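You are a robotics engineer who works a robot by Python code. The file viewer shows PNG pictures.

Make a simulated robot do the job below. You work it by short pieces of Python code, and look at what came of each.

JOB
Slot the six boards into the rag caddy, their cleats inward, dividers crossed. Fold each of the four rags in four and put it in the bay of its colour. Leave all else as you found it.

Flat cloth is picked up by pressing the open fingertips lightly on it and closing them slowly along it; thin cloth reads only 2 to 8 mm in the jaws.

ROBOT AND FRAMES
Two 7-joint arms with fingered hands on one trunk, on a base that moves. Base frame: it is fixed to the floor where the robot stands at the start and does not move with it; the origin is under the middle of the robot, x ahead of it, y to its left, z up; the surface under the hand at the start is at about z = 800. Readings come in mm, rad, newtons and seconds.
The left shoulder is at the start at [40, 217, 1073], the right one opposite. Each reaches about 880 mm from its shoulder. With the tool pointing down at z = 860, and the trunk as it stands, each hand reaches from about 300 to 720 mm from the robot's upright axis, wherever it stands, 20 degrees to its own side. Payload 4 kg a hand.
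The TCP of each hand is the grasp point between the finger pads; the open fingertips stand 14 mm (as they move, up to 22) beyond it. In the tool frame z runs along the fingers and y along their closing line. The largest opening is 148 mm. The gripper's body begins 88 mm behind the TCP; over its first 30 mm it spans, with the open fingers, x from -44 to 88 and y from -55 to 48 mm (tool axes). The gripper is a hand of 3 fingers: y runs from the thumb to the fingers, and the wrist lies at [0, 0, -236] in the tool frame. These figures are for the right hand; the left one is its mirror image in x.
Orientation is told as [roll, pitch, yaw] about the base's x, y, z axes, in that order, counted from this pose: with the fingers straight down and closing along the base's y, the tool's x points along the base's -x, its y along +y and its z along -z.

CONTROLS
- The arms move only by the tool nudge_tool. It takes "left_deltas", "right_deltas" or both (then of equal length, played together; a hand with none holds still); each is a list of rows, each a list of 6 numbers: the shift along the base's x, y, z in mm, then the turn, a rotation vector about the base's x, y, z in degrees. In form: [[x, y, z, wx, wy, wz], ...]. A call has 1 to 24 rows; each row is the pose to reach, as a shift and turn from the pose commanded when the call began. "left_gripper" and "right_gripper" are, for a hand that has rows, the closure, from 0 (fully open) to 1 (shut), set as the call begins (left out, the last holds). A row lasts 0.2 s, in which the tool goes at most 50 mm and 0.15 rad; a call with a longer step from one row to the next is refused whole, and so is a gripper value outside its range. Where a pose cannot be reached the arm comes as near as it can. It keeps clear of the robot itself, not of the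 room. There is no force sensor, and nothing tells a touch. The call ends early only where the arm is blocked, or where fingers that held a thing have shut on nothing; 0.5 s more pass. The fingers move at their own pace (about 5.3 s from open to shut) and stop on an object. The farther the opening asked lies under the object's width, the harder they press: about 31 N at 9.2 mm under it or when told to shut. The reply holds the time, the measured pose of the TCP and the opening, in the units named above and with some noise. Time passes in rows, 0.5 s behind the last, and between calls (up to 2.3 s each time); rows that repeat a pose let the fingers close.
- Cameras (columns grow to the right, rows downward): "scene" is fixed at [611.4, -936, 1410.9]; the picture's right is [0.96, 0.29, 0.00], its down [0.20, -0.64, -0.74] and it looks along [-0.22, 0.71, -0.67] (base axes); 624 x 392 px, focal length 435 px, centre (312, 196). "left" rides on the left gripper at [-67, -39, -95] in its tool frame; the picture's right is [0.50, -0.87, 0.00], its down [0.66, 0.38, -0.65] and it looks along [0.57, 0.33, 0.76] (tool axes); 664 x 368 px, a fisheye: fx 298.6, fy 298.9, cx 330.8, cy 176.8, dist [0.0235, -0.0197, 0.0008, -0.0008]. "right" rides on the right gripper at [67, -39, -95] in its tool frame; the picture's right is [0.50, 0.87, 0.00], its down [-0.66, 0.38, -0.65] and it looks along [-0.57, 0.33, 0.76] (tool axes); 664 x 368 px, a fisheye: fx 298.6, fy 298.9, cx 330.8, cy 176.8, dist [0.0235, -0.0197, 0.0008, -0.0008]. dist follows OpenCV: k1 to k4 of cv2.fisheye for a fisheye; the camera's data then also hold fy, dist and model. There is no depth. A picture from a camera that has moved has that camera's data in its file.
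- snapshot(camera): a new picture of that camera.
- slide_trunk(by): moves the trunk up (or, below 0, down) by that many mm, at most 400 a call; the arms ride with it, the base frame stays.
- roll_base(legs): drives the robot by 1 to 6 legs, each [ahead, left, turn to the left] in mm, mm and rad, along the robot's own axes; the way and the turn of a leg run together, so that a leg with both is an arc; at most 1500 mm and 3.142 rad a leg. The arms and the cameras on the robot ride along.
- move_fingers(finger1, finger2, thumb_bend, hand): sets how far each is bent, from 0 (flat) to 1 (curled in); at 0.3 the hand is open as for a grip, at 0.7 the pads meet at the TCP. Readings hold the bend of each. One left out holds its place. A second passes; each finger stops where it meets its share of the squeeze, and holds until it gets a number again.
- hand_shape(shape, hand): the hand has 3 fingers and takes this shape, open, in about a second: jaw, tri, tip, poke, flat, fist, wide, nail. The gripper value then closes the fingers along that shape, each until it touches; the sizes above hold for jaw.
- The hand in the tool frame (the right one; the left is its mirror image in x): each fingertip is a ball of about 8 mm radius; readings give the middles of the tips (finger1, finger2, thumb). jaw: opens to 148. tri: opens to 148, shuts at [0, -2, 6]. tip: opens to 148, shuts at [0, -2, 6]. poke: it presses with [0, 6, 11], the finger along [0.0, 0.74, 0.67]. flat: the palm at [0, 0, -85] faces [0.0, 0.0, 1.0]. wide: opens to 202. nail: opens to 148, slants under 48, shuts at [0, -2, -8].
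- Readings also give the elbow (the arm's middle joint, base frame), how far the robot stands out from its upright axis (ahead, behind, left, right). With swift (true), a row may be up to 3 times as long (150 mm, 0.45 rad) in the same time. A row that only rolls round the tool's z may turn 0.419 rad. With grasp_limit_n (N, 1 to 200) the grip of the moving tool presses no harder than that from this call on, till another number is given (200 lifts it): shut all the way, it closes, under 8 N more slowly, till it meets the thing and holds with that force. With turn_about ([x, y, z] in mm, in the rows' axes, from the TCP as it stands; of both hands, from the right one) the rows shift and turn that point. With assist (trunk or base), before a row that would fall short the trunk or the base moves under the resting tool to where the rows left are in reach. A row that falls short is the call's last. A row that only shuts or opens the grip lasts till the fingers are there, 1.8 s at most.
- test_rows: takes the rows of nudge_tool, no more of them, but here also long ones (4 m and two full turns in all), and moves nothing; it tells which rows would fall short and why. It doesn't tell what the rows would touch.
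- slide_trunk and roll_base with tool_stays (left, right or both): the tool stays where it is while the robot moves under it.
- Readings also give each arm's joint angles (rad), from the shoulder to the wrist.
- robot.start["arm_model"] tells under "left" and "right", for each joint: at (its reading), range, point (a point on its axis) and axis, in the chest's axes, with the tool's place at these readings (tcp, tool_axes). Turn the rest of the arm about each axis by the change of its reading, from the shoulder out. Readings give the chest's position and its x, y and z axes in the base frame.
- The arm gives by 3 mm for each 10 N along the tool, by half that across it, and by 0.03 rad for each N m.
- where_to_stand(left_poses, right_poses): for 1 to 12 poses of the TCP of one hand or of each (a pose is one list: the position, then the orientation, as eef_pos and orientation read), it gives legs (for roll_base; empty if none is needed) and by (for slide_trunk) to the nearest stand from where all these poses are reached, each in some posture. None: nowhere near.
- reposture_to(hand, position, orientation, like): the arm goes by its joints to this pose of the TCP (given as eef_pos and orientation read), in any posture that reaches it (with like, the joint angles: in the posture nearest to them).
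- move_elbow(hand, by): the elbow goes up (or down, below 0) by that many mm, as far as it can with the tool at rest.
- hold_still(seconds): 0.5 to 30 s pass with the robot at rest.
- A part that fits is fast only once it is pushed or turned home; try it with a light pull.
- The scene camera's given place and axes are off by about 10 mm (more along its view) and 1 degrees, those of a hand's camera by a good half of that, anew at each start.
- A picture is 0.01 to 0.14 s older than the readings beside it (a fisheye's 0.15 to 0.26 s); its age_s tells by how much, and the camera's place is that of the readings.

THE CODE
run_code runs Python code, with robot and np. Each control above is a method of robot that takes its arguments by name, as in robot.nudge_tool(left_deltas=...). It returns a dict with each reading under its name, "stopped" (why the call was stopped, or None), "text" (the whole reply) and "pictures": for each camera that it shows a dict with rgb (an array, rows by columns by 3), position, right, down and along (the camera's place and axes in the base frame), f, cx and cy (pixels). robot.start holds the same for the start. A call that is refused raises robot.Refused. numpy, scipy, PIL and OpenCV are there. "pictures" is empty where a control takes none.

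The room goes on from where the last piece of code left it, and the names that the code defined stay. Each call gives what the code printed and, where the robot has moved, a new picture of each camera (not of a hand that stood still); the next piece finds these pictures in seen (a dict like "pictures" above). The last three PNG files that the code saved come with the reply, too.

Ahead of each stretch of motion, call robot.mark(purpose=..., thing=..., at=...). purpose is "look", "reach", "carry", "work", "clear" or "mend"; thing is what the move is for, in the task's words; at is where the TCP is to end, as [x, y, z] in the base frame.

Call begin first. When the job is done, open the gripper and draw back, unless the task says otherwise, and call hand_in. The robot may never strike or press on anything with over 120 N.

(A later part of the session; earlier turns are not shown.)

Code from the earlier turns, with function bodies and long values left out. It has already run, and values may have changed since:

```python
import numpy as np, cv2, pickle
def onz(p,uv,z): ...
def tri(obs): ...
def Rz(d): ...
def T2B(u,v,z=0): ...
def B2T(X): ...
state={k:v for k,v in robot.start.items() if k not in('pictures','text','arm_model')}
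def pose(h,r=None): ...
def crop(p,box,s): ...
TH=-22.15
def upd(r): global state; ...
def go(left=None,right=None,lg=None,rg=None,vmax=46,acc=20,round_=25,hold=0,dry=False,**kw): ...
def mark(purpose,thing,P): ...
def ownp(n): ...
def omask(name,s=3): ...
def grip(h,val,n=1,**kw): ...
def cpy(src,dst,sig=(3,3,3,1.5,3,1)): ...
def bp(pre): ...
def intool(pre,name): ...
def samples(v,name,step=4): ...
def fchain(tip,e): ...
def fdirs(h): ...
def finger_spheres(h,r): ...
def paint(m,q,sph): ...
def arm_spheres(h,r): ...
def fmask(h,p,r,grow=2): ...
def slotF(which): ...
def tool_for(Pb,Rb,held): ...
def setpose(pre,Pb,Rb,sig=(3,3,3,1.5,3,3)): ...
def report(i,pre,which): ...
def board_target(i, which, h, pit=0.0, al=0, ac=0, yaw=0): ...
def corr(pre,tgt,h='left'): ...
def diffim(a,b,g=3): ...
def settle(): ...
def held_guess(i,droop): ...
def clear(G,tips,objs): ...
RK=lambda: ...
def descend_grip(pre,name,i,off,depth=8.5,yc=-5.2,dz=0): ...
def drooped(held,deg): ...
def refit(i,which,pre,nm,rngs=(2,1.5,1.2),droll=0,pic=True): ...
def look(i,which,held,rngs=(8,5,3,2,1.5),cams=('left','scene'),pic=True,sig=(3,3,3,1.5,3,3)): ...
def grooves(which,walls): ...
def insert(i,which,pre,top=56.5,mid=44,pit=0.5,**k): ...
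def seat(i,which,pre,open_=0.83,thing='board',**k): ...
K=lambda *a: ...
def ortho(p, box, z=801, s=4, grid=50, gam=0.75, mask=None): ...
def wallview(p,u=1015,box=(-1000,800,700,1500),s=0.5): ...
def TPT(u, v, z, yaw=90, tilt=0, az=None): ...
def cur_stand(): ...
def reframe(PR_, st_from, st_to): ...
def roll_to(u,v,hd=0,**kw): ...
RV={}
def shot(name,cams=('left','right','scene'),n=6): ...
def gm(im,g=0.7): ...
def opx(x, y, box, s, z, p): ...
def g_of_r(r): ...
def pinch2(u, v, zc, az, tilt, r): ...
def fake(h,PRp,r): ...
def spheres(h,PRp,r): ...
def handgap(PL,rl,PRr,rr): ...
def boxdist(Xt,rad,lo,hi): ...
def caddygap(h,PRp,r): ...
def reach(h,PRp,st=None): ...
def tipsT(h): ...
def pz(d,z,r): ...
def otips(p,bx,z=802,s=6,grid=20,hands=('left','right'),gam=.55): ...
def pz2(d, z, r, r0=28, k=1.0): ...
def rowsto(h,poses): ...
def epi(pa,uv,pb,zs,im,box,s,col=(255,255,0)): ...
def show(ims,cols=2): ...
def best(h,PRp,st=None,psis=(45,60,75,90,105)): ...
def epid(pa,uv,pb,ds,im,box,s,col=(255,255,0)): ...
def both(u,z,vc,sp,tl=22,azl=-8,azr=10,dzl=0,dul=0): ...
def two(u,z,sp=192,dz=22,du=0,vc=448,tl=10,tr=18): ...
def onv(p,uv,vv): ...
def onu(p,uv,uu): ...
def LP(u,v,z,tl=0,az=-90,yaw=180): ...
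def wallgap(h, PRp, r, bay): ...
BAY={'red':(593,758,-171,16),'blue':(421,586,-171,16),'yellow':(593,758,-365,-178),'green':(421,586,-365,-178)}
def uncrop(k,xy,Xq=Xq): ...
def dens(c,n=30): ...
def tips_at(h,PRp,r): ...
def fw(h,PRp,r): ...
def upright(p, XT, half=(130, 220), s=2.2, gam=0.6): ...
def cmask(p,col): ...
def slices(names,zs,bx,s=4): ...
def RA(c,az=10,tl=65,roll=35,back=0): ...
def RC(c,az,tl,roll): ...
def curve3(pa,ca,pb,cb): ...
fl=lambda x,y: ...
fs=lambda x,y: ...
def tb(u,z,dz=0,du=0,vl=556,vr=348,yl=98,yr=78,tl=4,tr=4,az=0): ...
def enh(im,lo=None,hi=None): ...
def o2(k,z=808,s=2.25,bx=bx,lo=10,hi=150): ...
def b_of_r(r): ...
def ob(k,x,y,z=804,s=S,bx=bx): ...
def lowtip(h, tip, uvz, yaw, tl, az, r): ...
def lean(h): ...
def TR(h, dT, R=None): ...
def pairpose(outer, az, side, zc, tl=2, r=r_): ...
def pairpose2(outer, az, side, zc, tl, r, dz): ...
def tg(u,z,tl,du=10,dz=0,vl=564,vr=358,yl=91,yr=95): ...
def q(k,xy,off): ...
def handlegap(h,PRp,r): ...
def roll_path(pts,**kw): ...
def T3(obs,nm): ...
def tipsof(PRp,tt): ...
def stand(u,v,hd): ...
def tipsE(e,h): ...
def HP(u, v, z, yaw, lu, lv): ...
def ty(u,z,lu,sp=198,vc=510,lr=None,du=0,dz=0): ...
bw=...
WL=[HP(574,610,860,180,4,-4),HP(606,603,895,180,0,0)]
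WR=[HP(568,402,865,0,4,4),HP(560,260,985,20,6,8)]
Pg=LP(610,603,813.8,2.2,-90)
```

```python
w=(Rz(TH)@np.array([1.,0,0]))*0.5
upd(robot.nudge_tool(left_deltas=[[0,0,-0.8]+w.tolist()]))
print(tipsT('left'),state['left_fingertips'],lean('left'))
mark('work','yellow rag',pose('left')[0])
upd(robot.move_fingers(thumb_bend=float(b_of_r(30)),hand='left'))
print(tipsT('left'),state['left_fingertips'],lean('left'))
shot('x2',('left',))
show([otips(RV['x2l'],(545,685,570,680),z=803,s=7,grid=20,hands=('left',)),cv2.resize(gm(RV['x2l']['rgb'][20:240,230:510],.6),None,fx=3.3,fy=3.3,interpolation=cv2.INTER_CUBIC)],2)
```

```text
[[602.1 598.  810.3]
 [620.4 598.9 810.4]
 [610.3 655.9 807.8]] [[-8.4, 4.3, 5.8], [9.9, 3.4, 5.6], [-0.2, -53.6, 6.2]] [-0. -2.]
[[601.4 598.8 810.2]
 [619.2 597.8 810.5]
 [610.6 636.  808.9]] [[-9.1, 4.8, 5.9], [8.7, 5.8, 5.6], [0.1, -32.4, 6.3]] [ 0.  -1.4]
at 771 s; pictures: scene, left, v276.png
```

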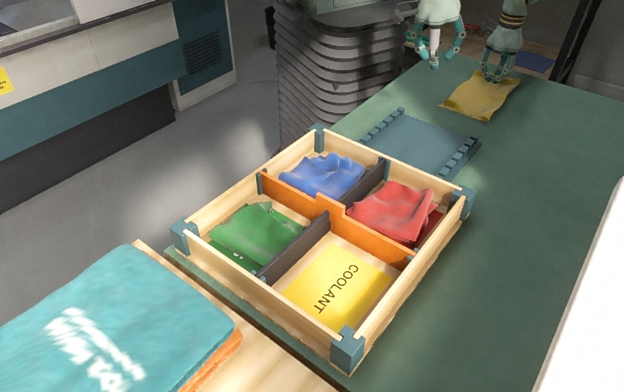

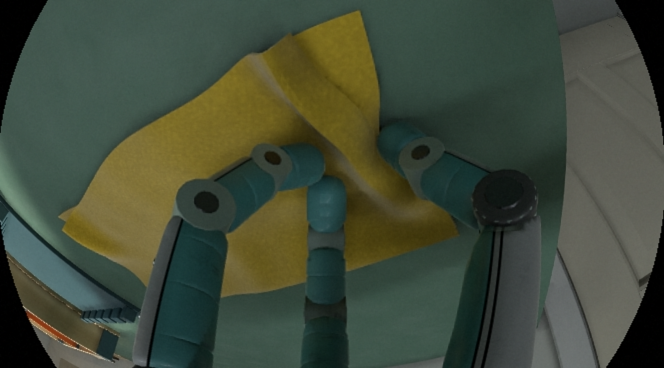

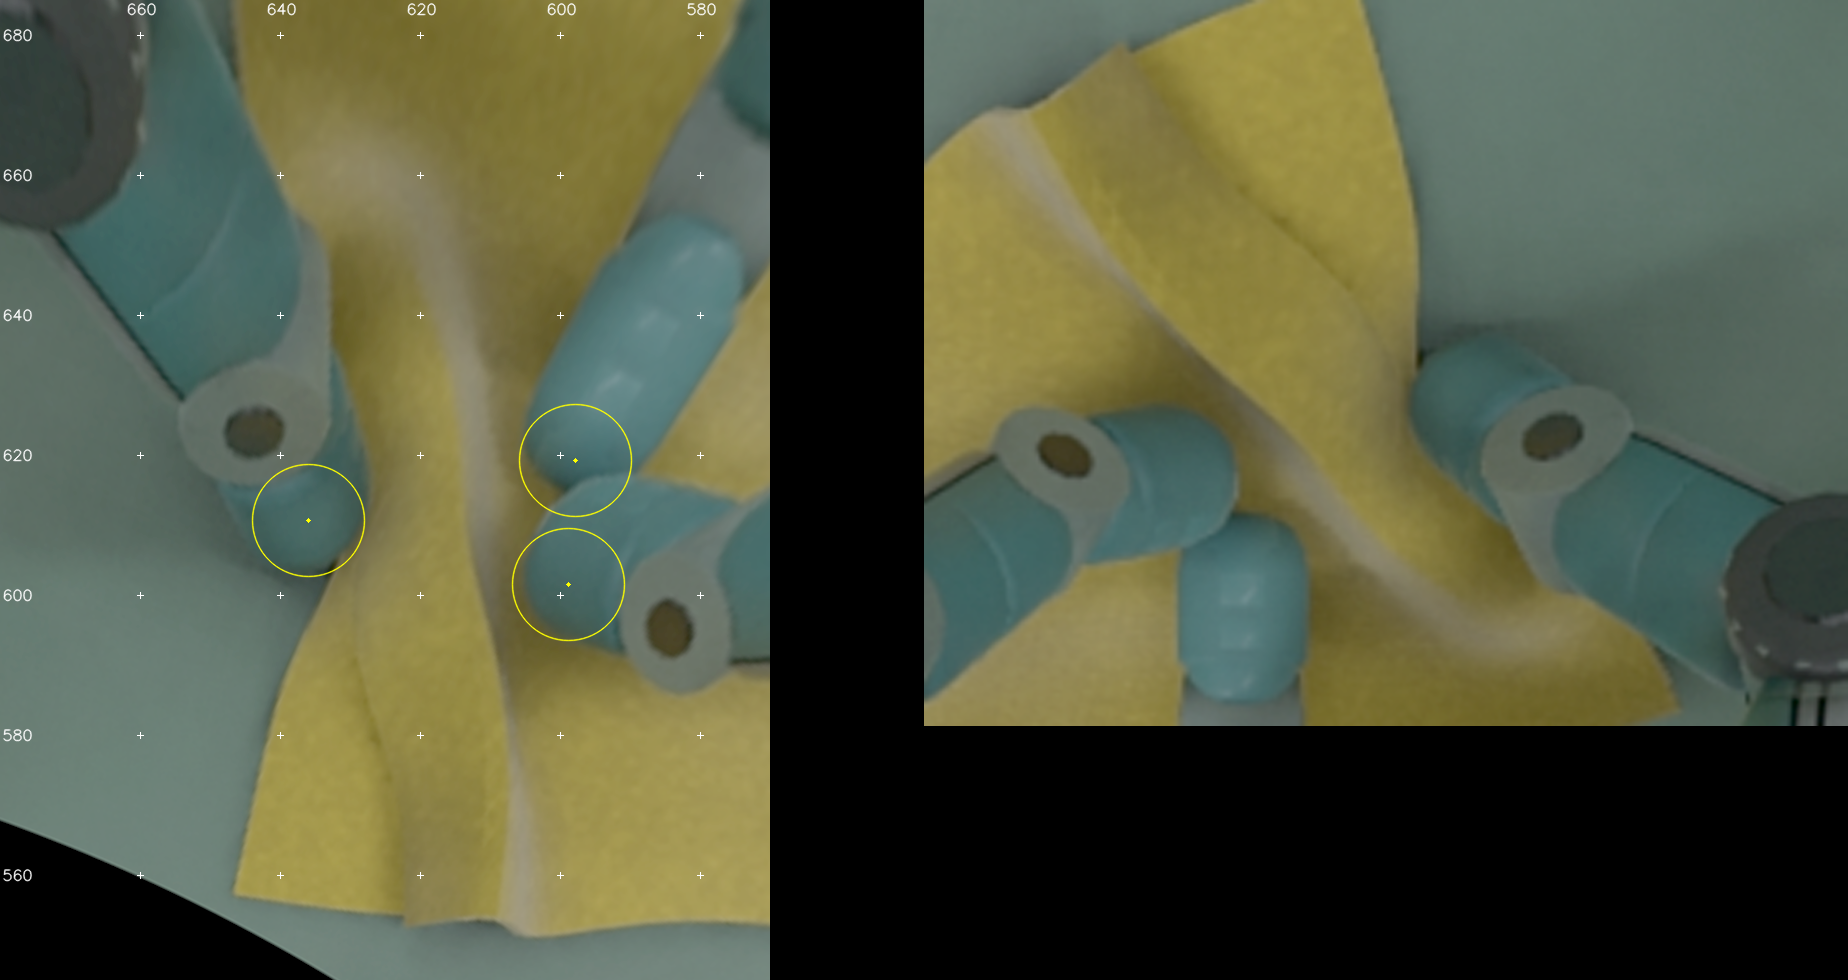

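```python
w=(Rz(TH)@np.array([1.,0,0]))*-1.0
upd(robot.nudge_tool(left_deltas=[[0,0,0]+w.tolist()]))
upd(robot.move_fingers(thumb_bend=0.68,hand='left'))
print(tipsT('left'),state['left_fingertips'],state['left_finger_gap'])
shot('x3',('left',))
upd(robot.move_fingers(thumb_bend=0.73,finger1=0.73,finger2=0.73,hand='left'))
print(tipsT('left'),state['left_fingertips'],state['left_finger_gap'])
shot('x4',('left',))
show([cv2.resize(gm(RV[k]['rgb'][10:230,200:480],.6),None,fx=3.3,fy=3.3,interpolation=cv2.INTER_CUBIC) for k in ('x3l','x4l')],2)
```

```text
[[601.6 601.7 813.7]
 [619.2 601.5 813.3]
 [610.3 634.3 809.5]] [[-9.1, 4.8, 5.9], [8.5, 5.1, 6.4], [-0.2, -27.8, 9.3]] 19.0
[[607.4 596.6 813.1]
 [618.2 597.8 812.5]
 [610.9 614.7 809.1]] [[-4.0, 8.1, 4.0], [6.8, 6.9, 4.6], [-0.5, -10.2, 7.3]] 3.1
at 774 s; pictures: scene, left, v277.png
```

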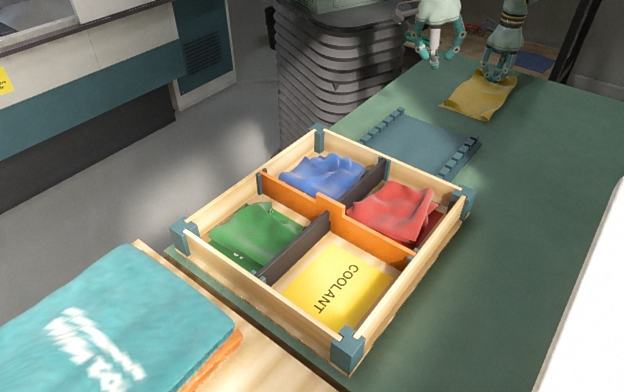

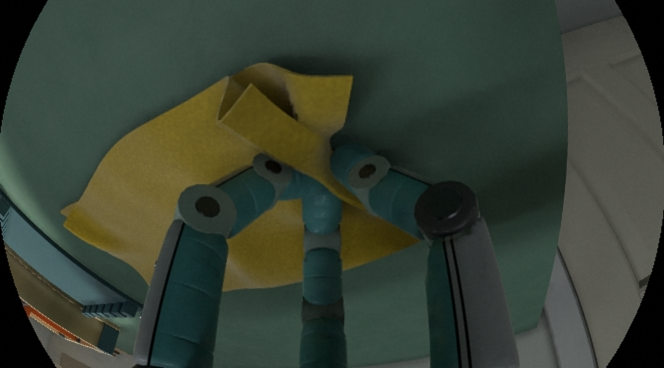

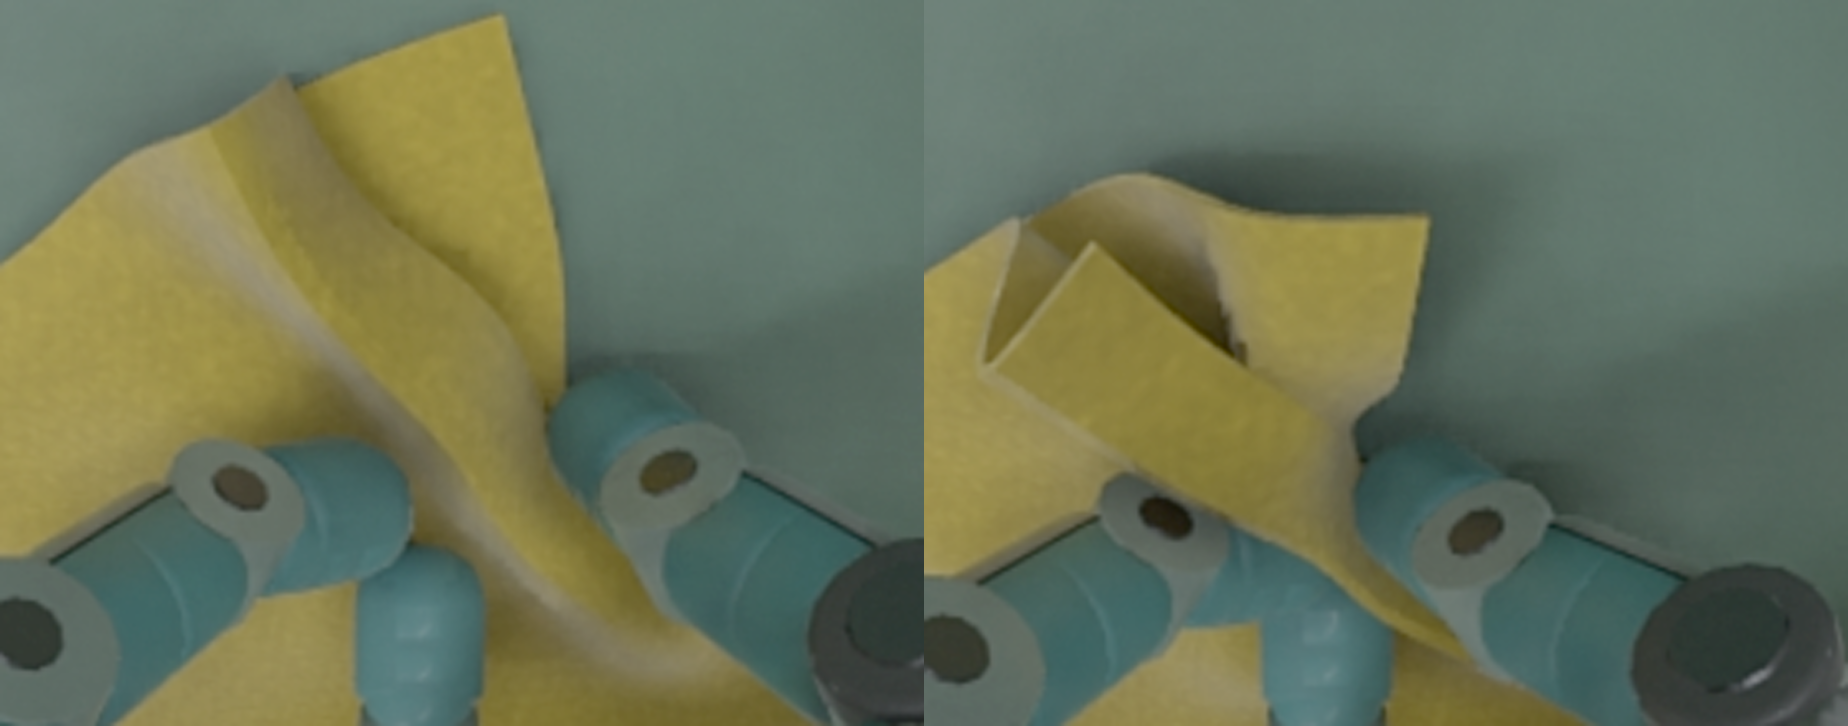

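```python
Pl=LP(610,592,890,0,-90)
mark('carry','yellow rag',Pl[0])
go(left=[LP(610.5,603,838,2,-90),Pl],vmax=20,acc=8,hold=2)
print(tipsT('left'), state['left_fingertips'], state['left_finger_gap'])
shot('x5')
show([enh(crop(RV['x5l'],(100,0,560,340),2),10,170), enh(crop(RV['x5r'],(300,70,540,300),3),10,200), crop(RV['x5s'],(400,20,560,140),5)],2)
```

```text
left rows 8 T [609.  590.8 886.8] err [-1.4 -0.7 -3.2] [-0.11, 0.48, 0.06] gap 1.9 q [1.86, 0.83, -1.79, 1.91, -1.96, 1.8, 2.45]
[[605.  581.1 882.7]
 [616.1 581.6 880.9]
 [608.7 598.3 879.7]] [[-4.0, 9.7, 4.2], [7.1, 9.2, 5.9], [-0.2, -7.5, 7.1]] 1.9
at 775 s; pictures: scene, left, v278.png
```

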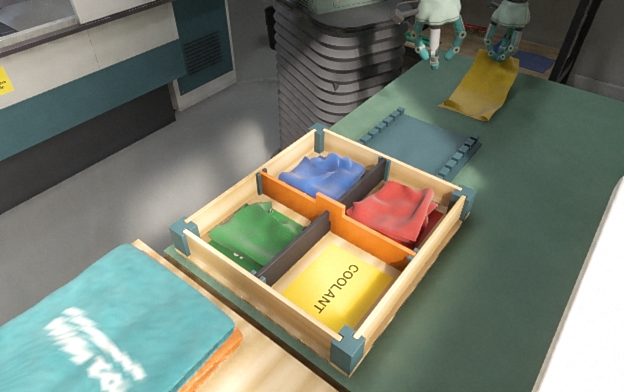

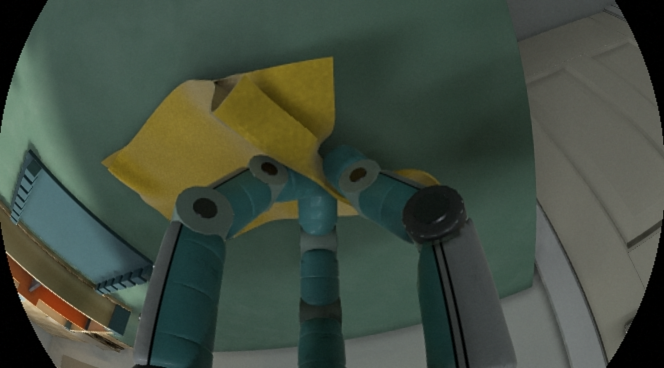

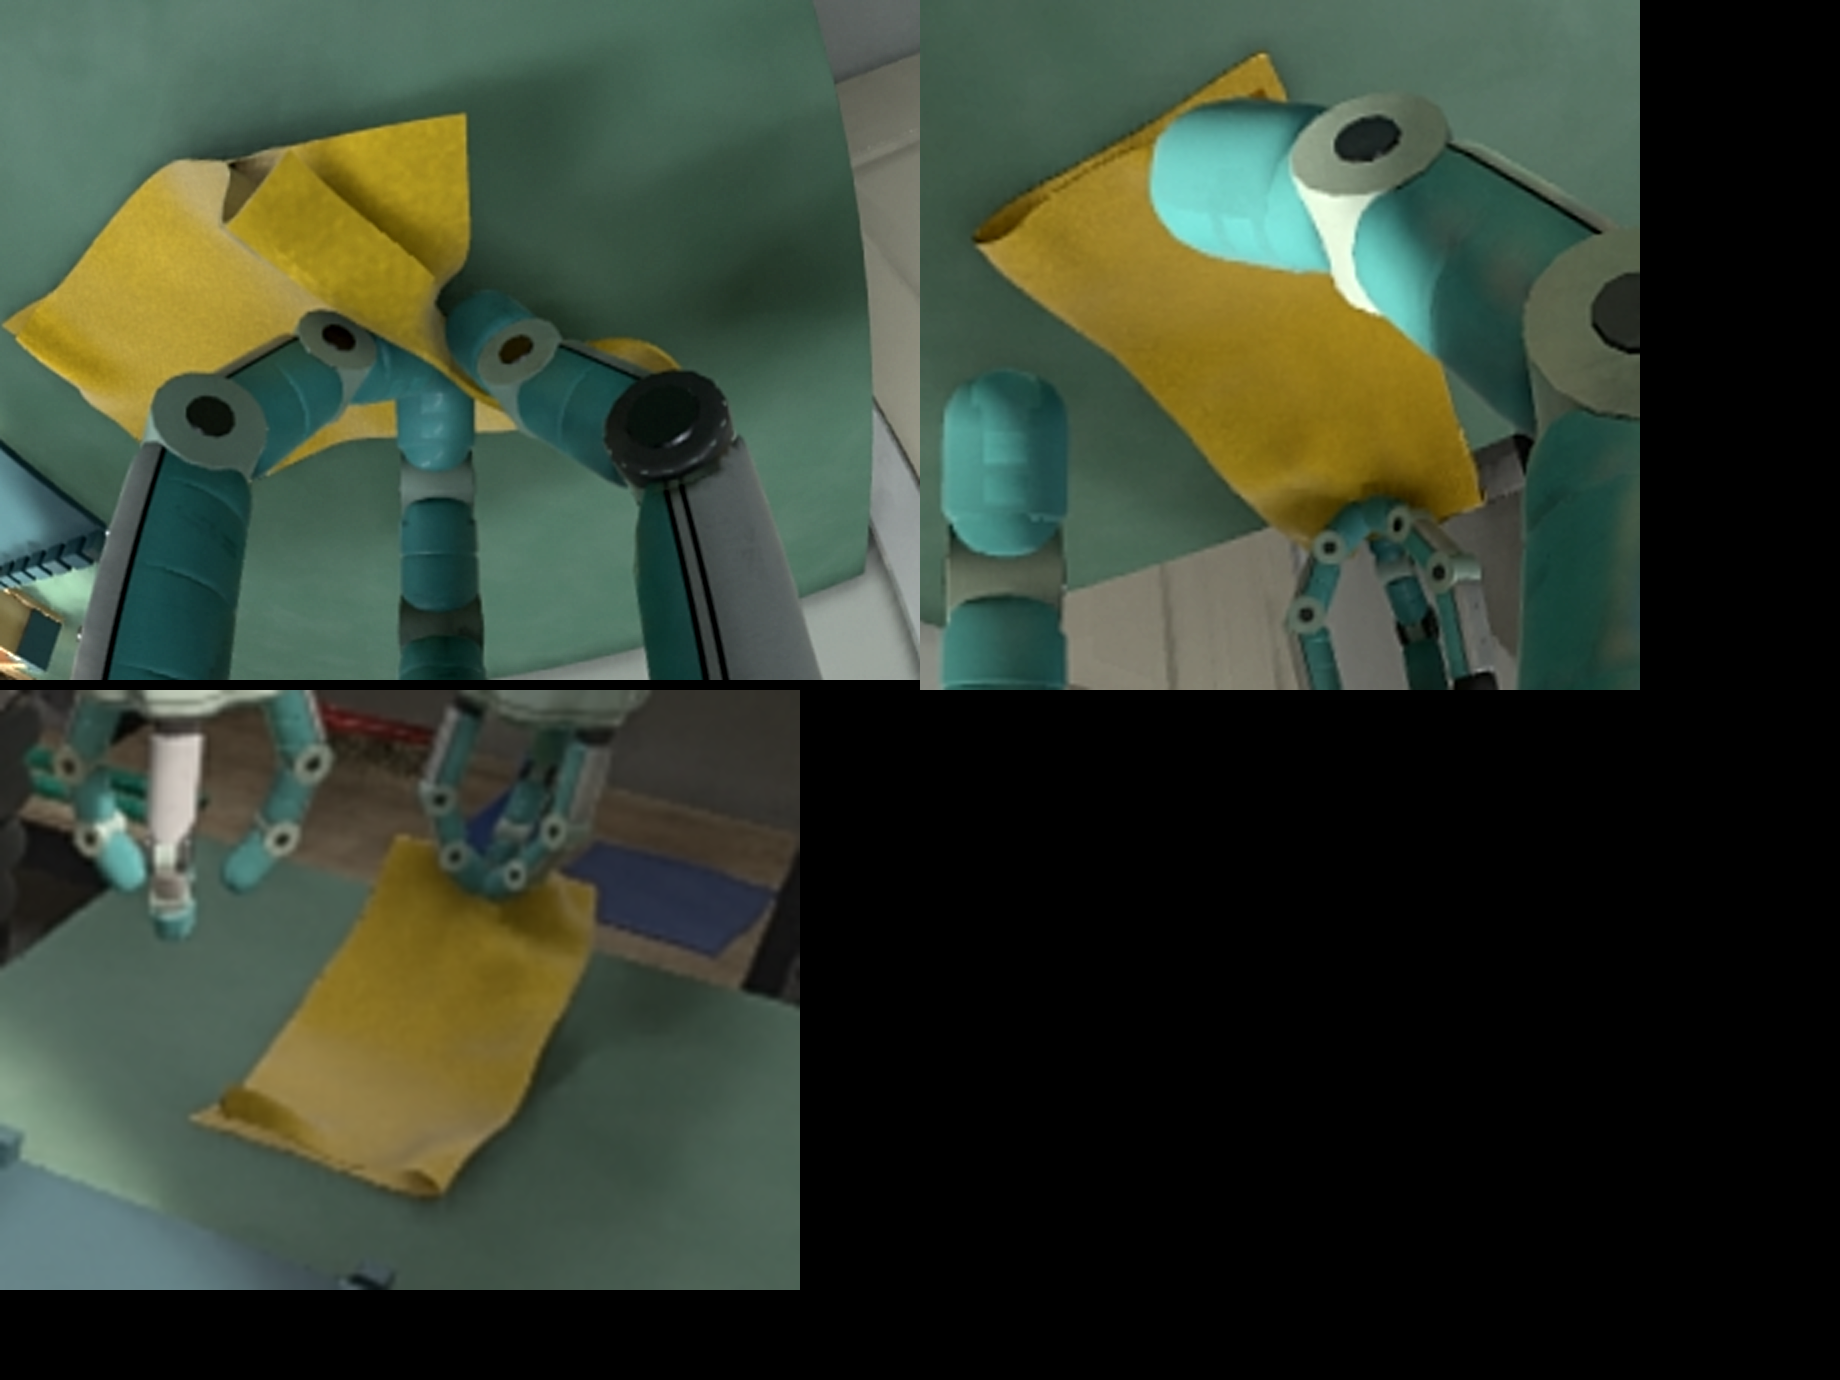

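```python
PLh=LP(677,500,1140); PRi=TPT(520,95,1000,30,18,72)
WL=[LP(630,535,985),LP(662,500,1070),PLh]; WR=[TPT(548,205,990,24,12,60),TPT(533,145,996,27,15,66),PRi]
print(reach('left',PLh))
t=go(left=WL,right=WR,dry=True)
if 'every row' in t:
    mark('carry','yellow rag',PLh[0])
    go(left=WL,right=WR,vmax=34,acc=12,hold=2)
    print(state['left_fingertips'], state['left_finger_gap'])
    shot('x6')
    a,bka=upright(RV['x6s'],(677,500,1000),half=(130,190),s=2.2); b,bkb=upright(RV['x6r'],(677,500,1000),half=(130,190),s=2.2)
    show([a,b,gm(RV['x6l']['rgb'],.6)],3)
```

```text
605.2569191883556
8 rows; every row is in reach
left fingertips at the last pose, as now bent (base frame): [[808.0, 200.0, 1136.0], [819.0, 197.0, 1135.0], [819.0, 214.0, 1133.0]]
right fingertips at the last pose, as now bent (base frame): [[493.0, -96.0, 992.0], [540.0, -91.0, 1003.0], [523.0, -133.0, 989.0]]
left rows 13 T [ 677.6  499.9 1139.4] err [ 0.5 -0.3 -0.6] [0.0, 0.0, 0.06] gap 1.9 q [2.26, 0.31, -1.96, 0.94, -1.82, 2.32, 1.68]
right rows 13 T [520.2  95.6 999.9] err [ 0.5  0.5 -0.1] [0.08, -0.24, 0.07] gap 41.3 q [1.99, 0.7, -1.84, 1.22, -1.59, 1.88, 0.56]
[[-4.0, 9.7, 4.2], [7.1, 9.2, 5.9], [-0.2, -7.5, 7.1]] 1.9
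scaled 0.954
at 781 s; pictures: scene, right, left, v279.png
```

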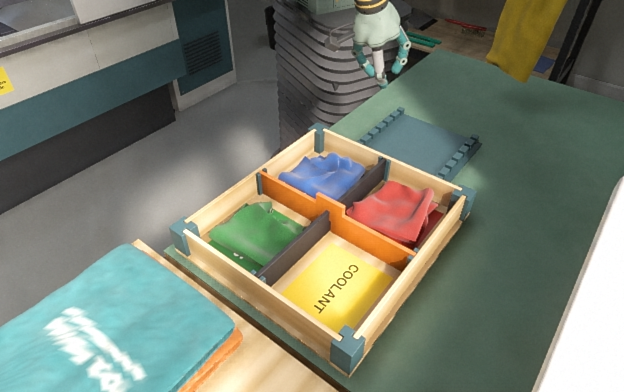

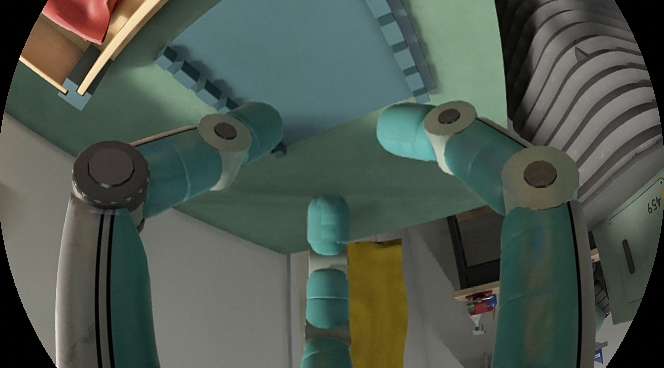

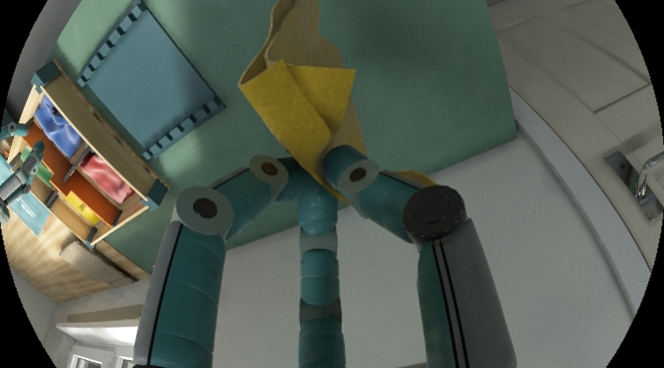

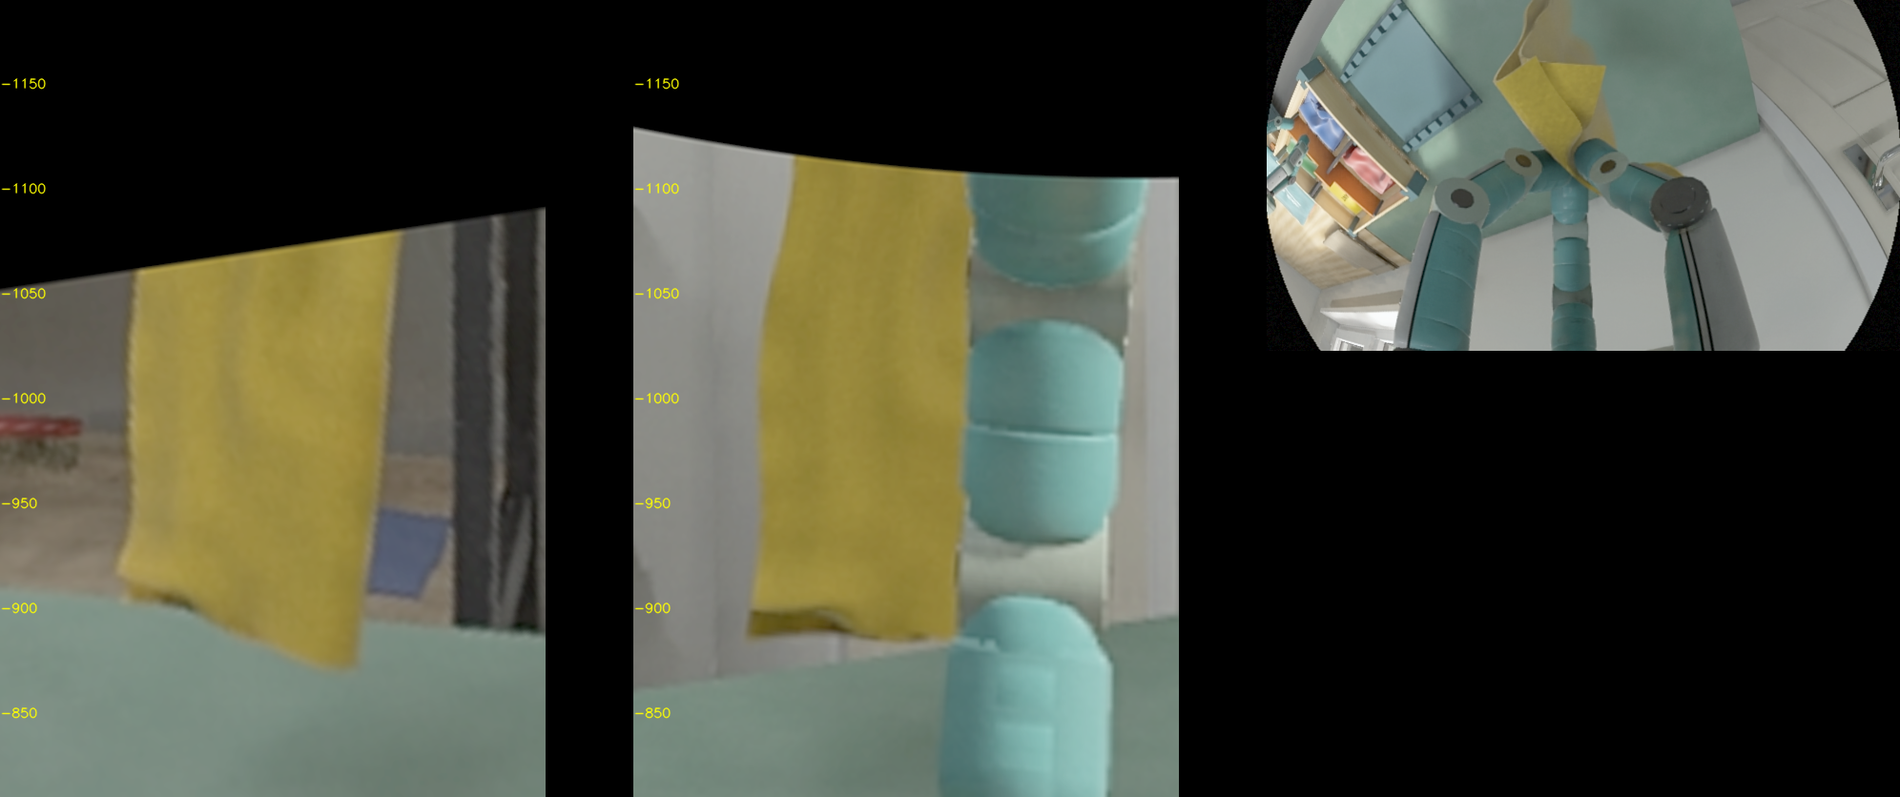

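```python
k=1/0.954
for nm,pa,pb in (('near lower',(126,600),(748-633,636)),('near top',(118,572),(753-633,610))):
    X,e=tri([bka((pa[0]*k,pa[1]*k)),bkb((pb[0]*k,pb[1]*k))]); print(nm,B2T(X),e)
s0=cur_stand(); b0=B2T([s0[0],s0[1],0]); c0=B2T(pose('left')[0]); hd0=s0[2]-TH
tgt=(b0[0]+675-c0[0], b0[1]-199-c0[1]); print(tgt,hd0)
mark('carry','yellow rag',T2B(675,-199,1140))
roll_path([(tgt[0],tgt[1],hd0)])
settle()
print(B2T(pose('left')[0]),B2T(pose('right')[0]),state['left_finger_gap'])
shot('x7')
c0=B2T(pose('left')[0])
a,bka=upright(RV['x7s'],(c0[0],c0[1],1000),half=(130,190),s=2.2); b,bkb=upright(RV['x7r'],(c0[0],c0[1],1000),half=(130,190),s=2.2)
show([a,b],2)
```

```text
near lower [602.4 508.7 893.7] [0.1, 0.1]
near top [601.5 497.9 910.2] [0.7, 1.0]
(np.float64(85.32062349640364), np.float64(-153.5234877755173)) -22.254414382026177
base T [  91.5 -156.5] hd -21.3 chest z 1071.0 None
[ 681.9 -191.9 1139.4] [ 531.2 -598.5  999.7] 1.9
at 786 s; pictures: scene, right, left, v280.png
```

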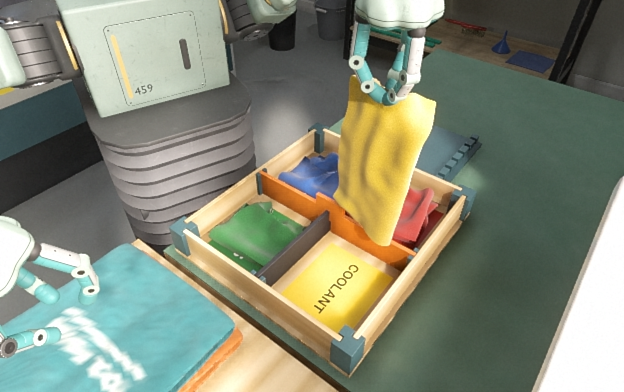

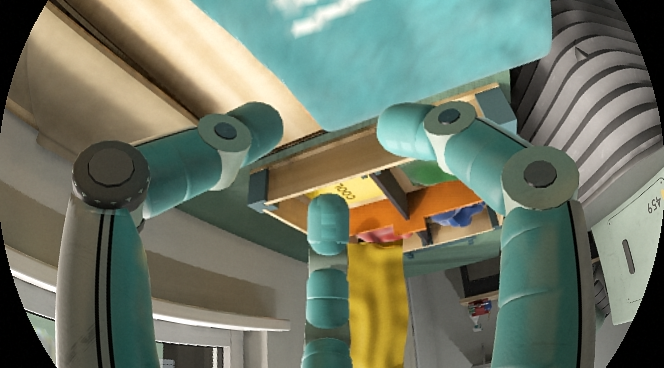

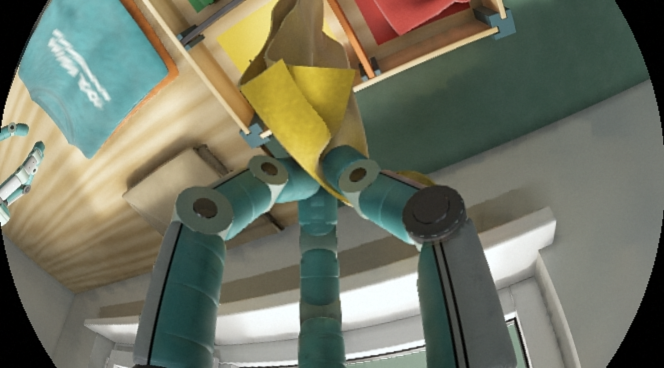

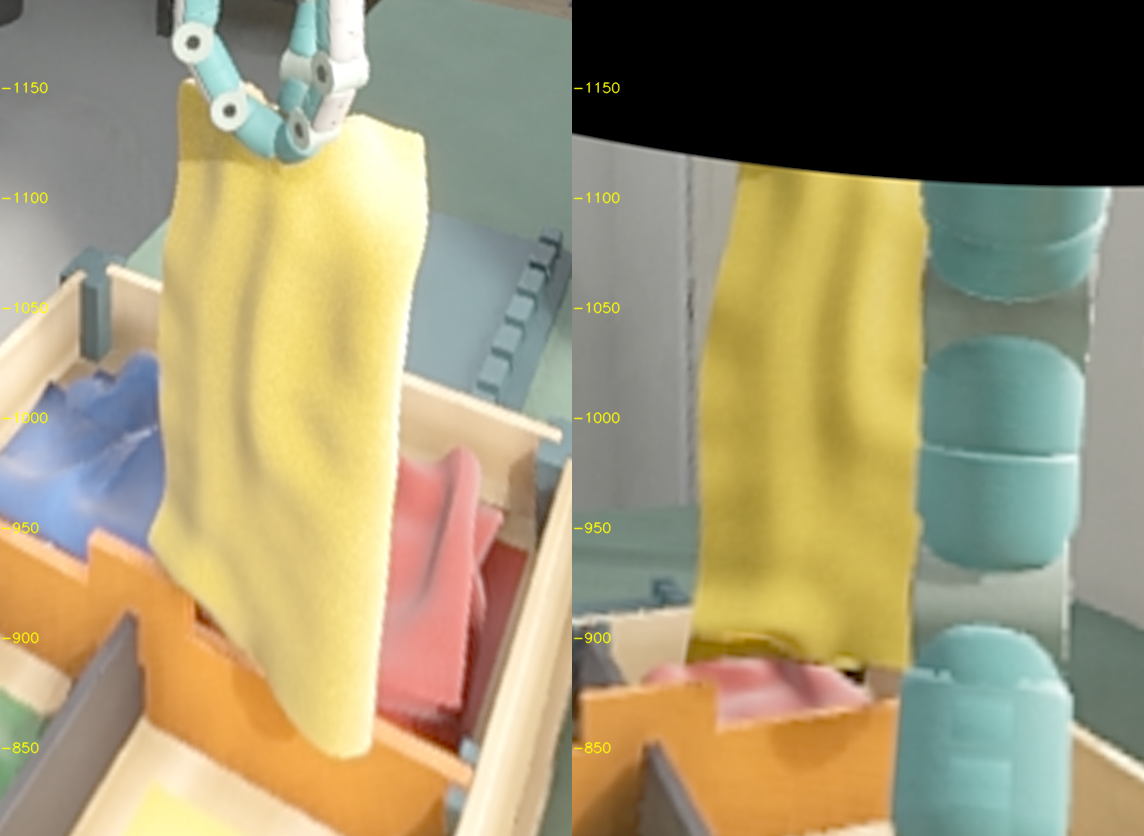

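```python
p,uv=bka((368,750))
for z in (888,894,900): print(z,B2T(onz(p,uv,z)))
p,uv=bka((335,757))
print(B2T(onz(p,uv,894)))
T3([bka((151,540)),bkb((693-572,637))],'near top')
print(c0)
```

```text
888 [[ 728.8 -207.4  888. ]]
894 [[ 730.9 -212.5  894. ]]
900 [[ 733.  -217.5  900. ]]
[[ 719.7 -221.1  894. ]]
near top [ 605.9 -187.6  908.2] [0.6, 0.5]
[ 681.9 -191.9 1139.4]
at 786 s; pictures: none, as the robot has not moved
```

```python
WL=[LP(687,-196,1100,0,-90,188),LP(687,-201,1055,0,-90,188),LP(684,-238,1026,0,-90,186),LP(673,-348,929,0,-90,180)]
print([round(reach('left',w)) for w in WL],np.array(wallgap('left',WL[-1],8,BAY['yellow'])), handgap(WL[-1],8,pose('right'),27))
t=go(left=WL,dry=True)
if 'every row' in t:
    mark('work','yellow rag',WL[-1][0])
    go(left=WL,vmax=24,acc=8,round_=15,hold=2)
    print(state['left_fingertips'], state['left_finger_gap'])
    shot('x8')
    bxy=(570,780,-390,-160)
    a=ortho(RV['x8l'],bxy,z=811,s=4,grid=20,gam=.9); b=ortho(RV['x8s'],bxy,z=811,s=4,grid=20,gam=1.2)
    show([a,b,crop(RV['x8s'],(250,170,450,350),4),enh(crop(RV['x8l'],(120,0,560,330),2.0),10,240)],2)
```

```text
[592, 575, 579, 607] [ 86.8  90.7  54.2 154.6] 192.75577821191558
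8 rows; every row is in reach
left fingertips at the last pose, as now bent (base frame): [[485.0, -584.0, 925.0], [495.0, -587.0, 924.0], [495.0, -570.0, 922.0]]
left rows 16 T [ 672.5 -348.6  928.6] err [-0.7 -0.3 -0.4] [-0.37, -0.16, 0.17] gap 1.9 q [1.83, 0.09, -1.78, 0.95, -1.87, 1.9, 2.17]
[[-4.0, 9.7, 4.2], [7.1, 9.2, 5.9], [-0.2, -7.5, 7.1]] 1.9
at 789 s; pictures: scene, left, v281.png
```

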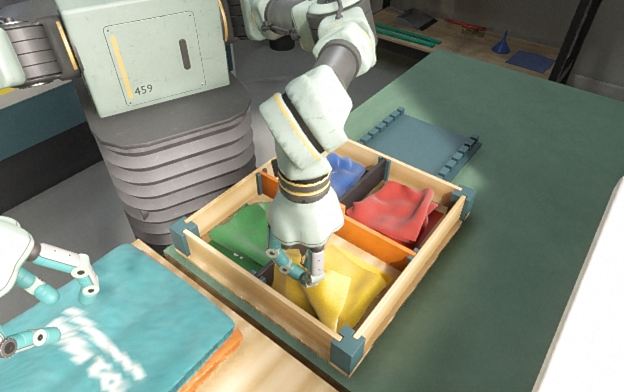

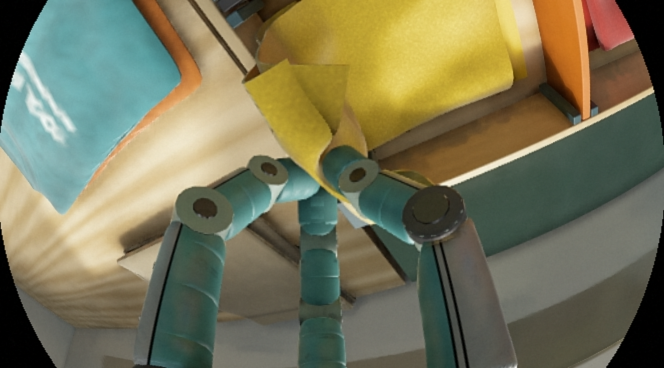

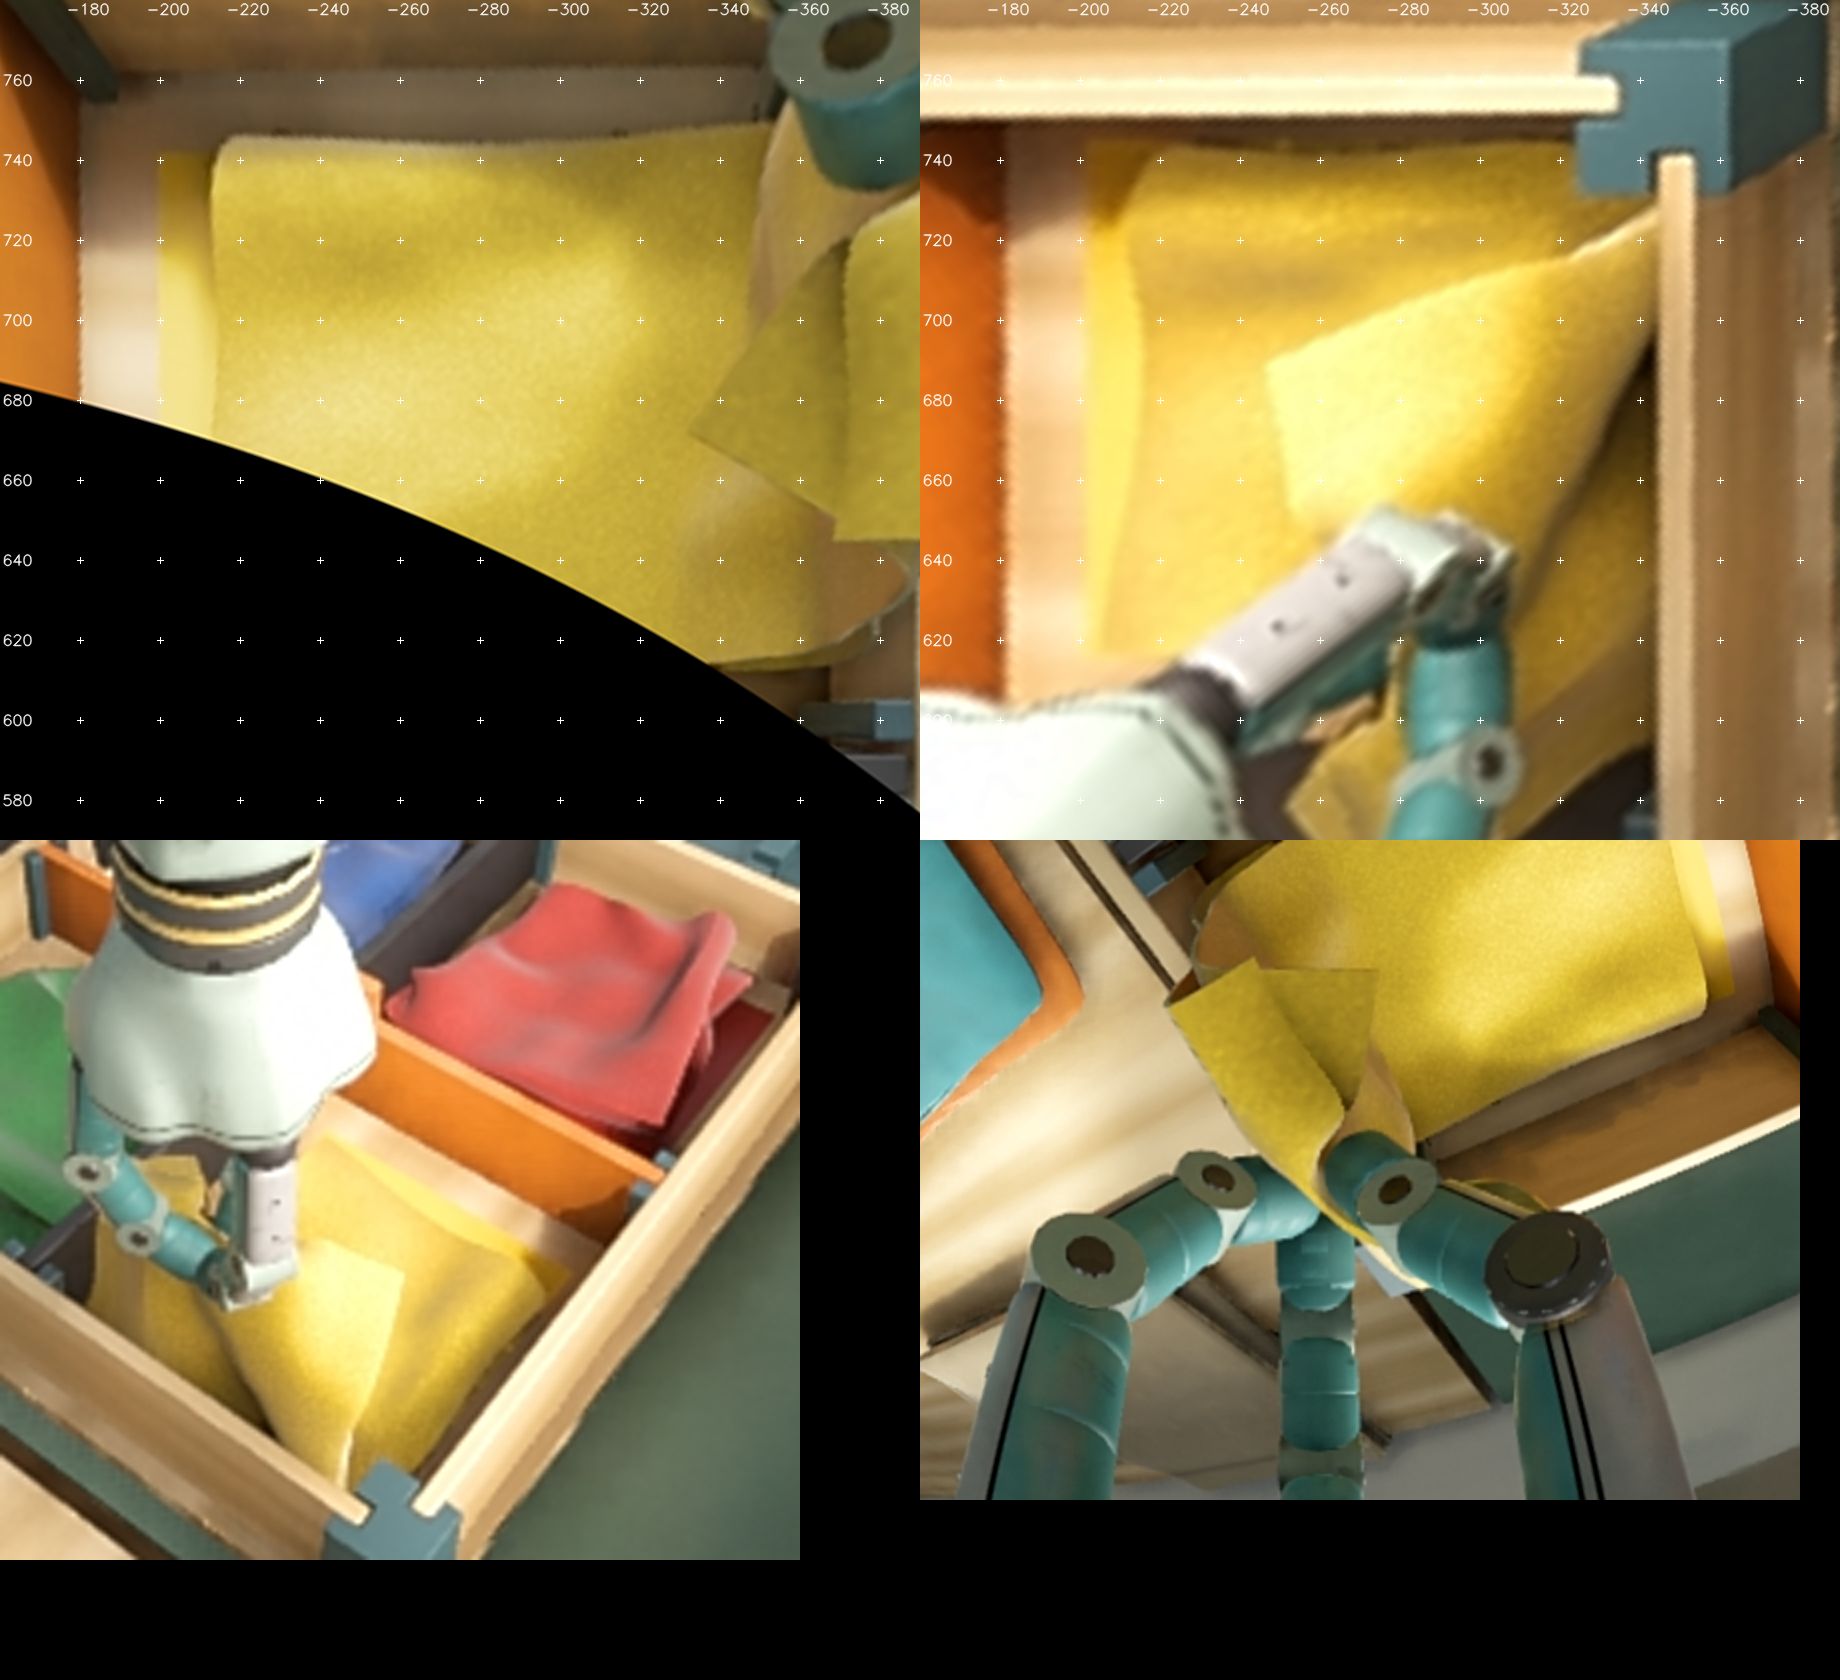

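```python
WL=[LP(675,-318,913,1,-90,180),LP(676,-277,882,4,-90,180),LP(676,-258,858,6,-90,180),LP(676,-246,839,6,-90,180)]
for w in WL: print(np.array(wallgap('left',w,8,BAY['yellow'])),handlegap('left',w,8))
print(np.array(wallgap('left',WL[-1],22,BAY['yellow'])))
t=go(left=WL,dry=True)
if 'every row' in t:
    mark('work','yellow rag',WL[-1][0])
    go(left=WL,vmax=18,acc=8,round_=12,hold=2)
    print(state['left_fingertips'], state['left_finger_gap'])
    shot('x9')
    a=ortho(RV['x9l'],bxy,z=816,s=4,grid=20,gam=.9); b=ortho(RV['x9s'],bxy,z=816,s=4,grid=20,gam=1.3)
    show([a,b,crop(RV['x9s'],(250,170,450,350),4),enh(crop(RV['x9l'],(120,0,560,330),2.0),10,240)],2)
```

```text
[ 77.1  77.8  53.9 120.2] 118.9
[59.1 58.2 72.6 66.6] 73.6
[48.2 47.4 85.5 34. ] 54.2
[37.6 36.7 91.7 12.4] 37.2
[34.1 33.2 89.5  8.7]
5 rows; every row is in reach
left fingertips at the last pose, as now bent (base frame): [[526.0, -490.0, 836.0], [537.0, -494.0, 835.0], [536.0, -477.0, 832.0]]
left rows 12 T [ 677.  -245.6  839.7] err [1.  0.  0.7] [0.51, -0.08, -0.23] gap 1.9 q [1.67, 0.47, -1.73, 1.42, -1.94, 1.65, 2.38]
[[-4.0, 9.7, 4.2], [7.1, 9.2, 5.9], [-0.2, -7.5, 7.1]] 1.9
at 793 s; pictures: scene, left, v282.png
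```

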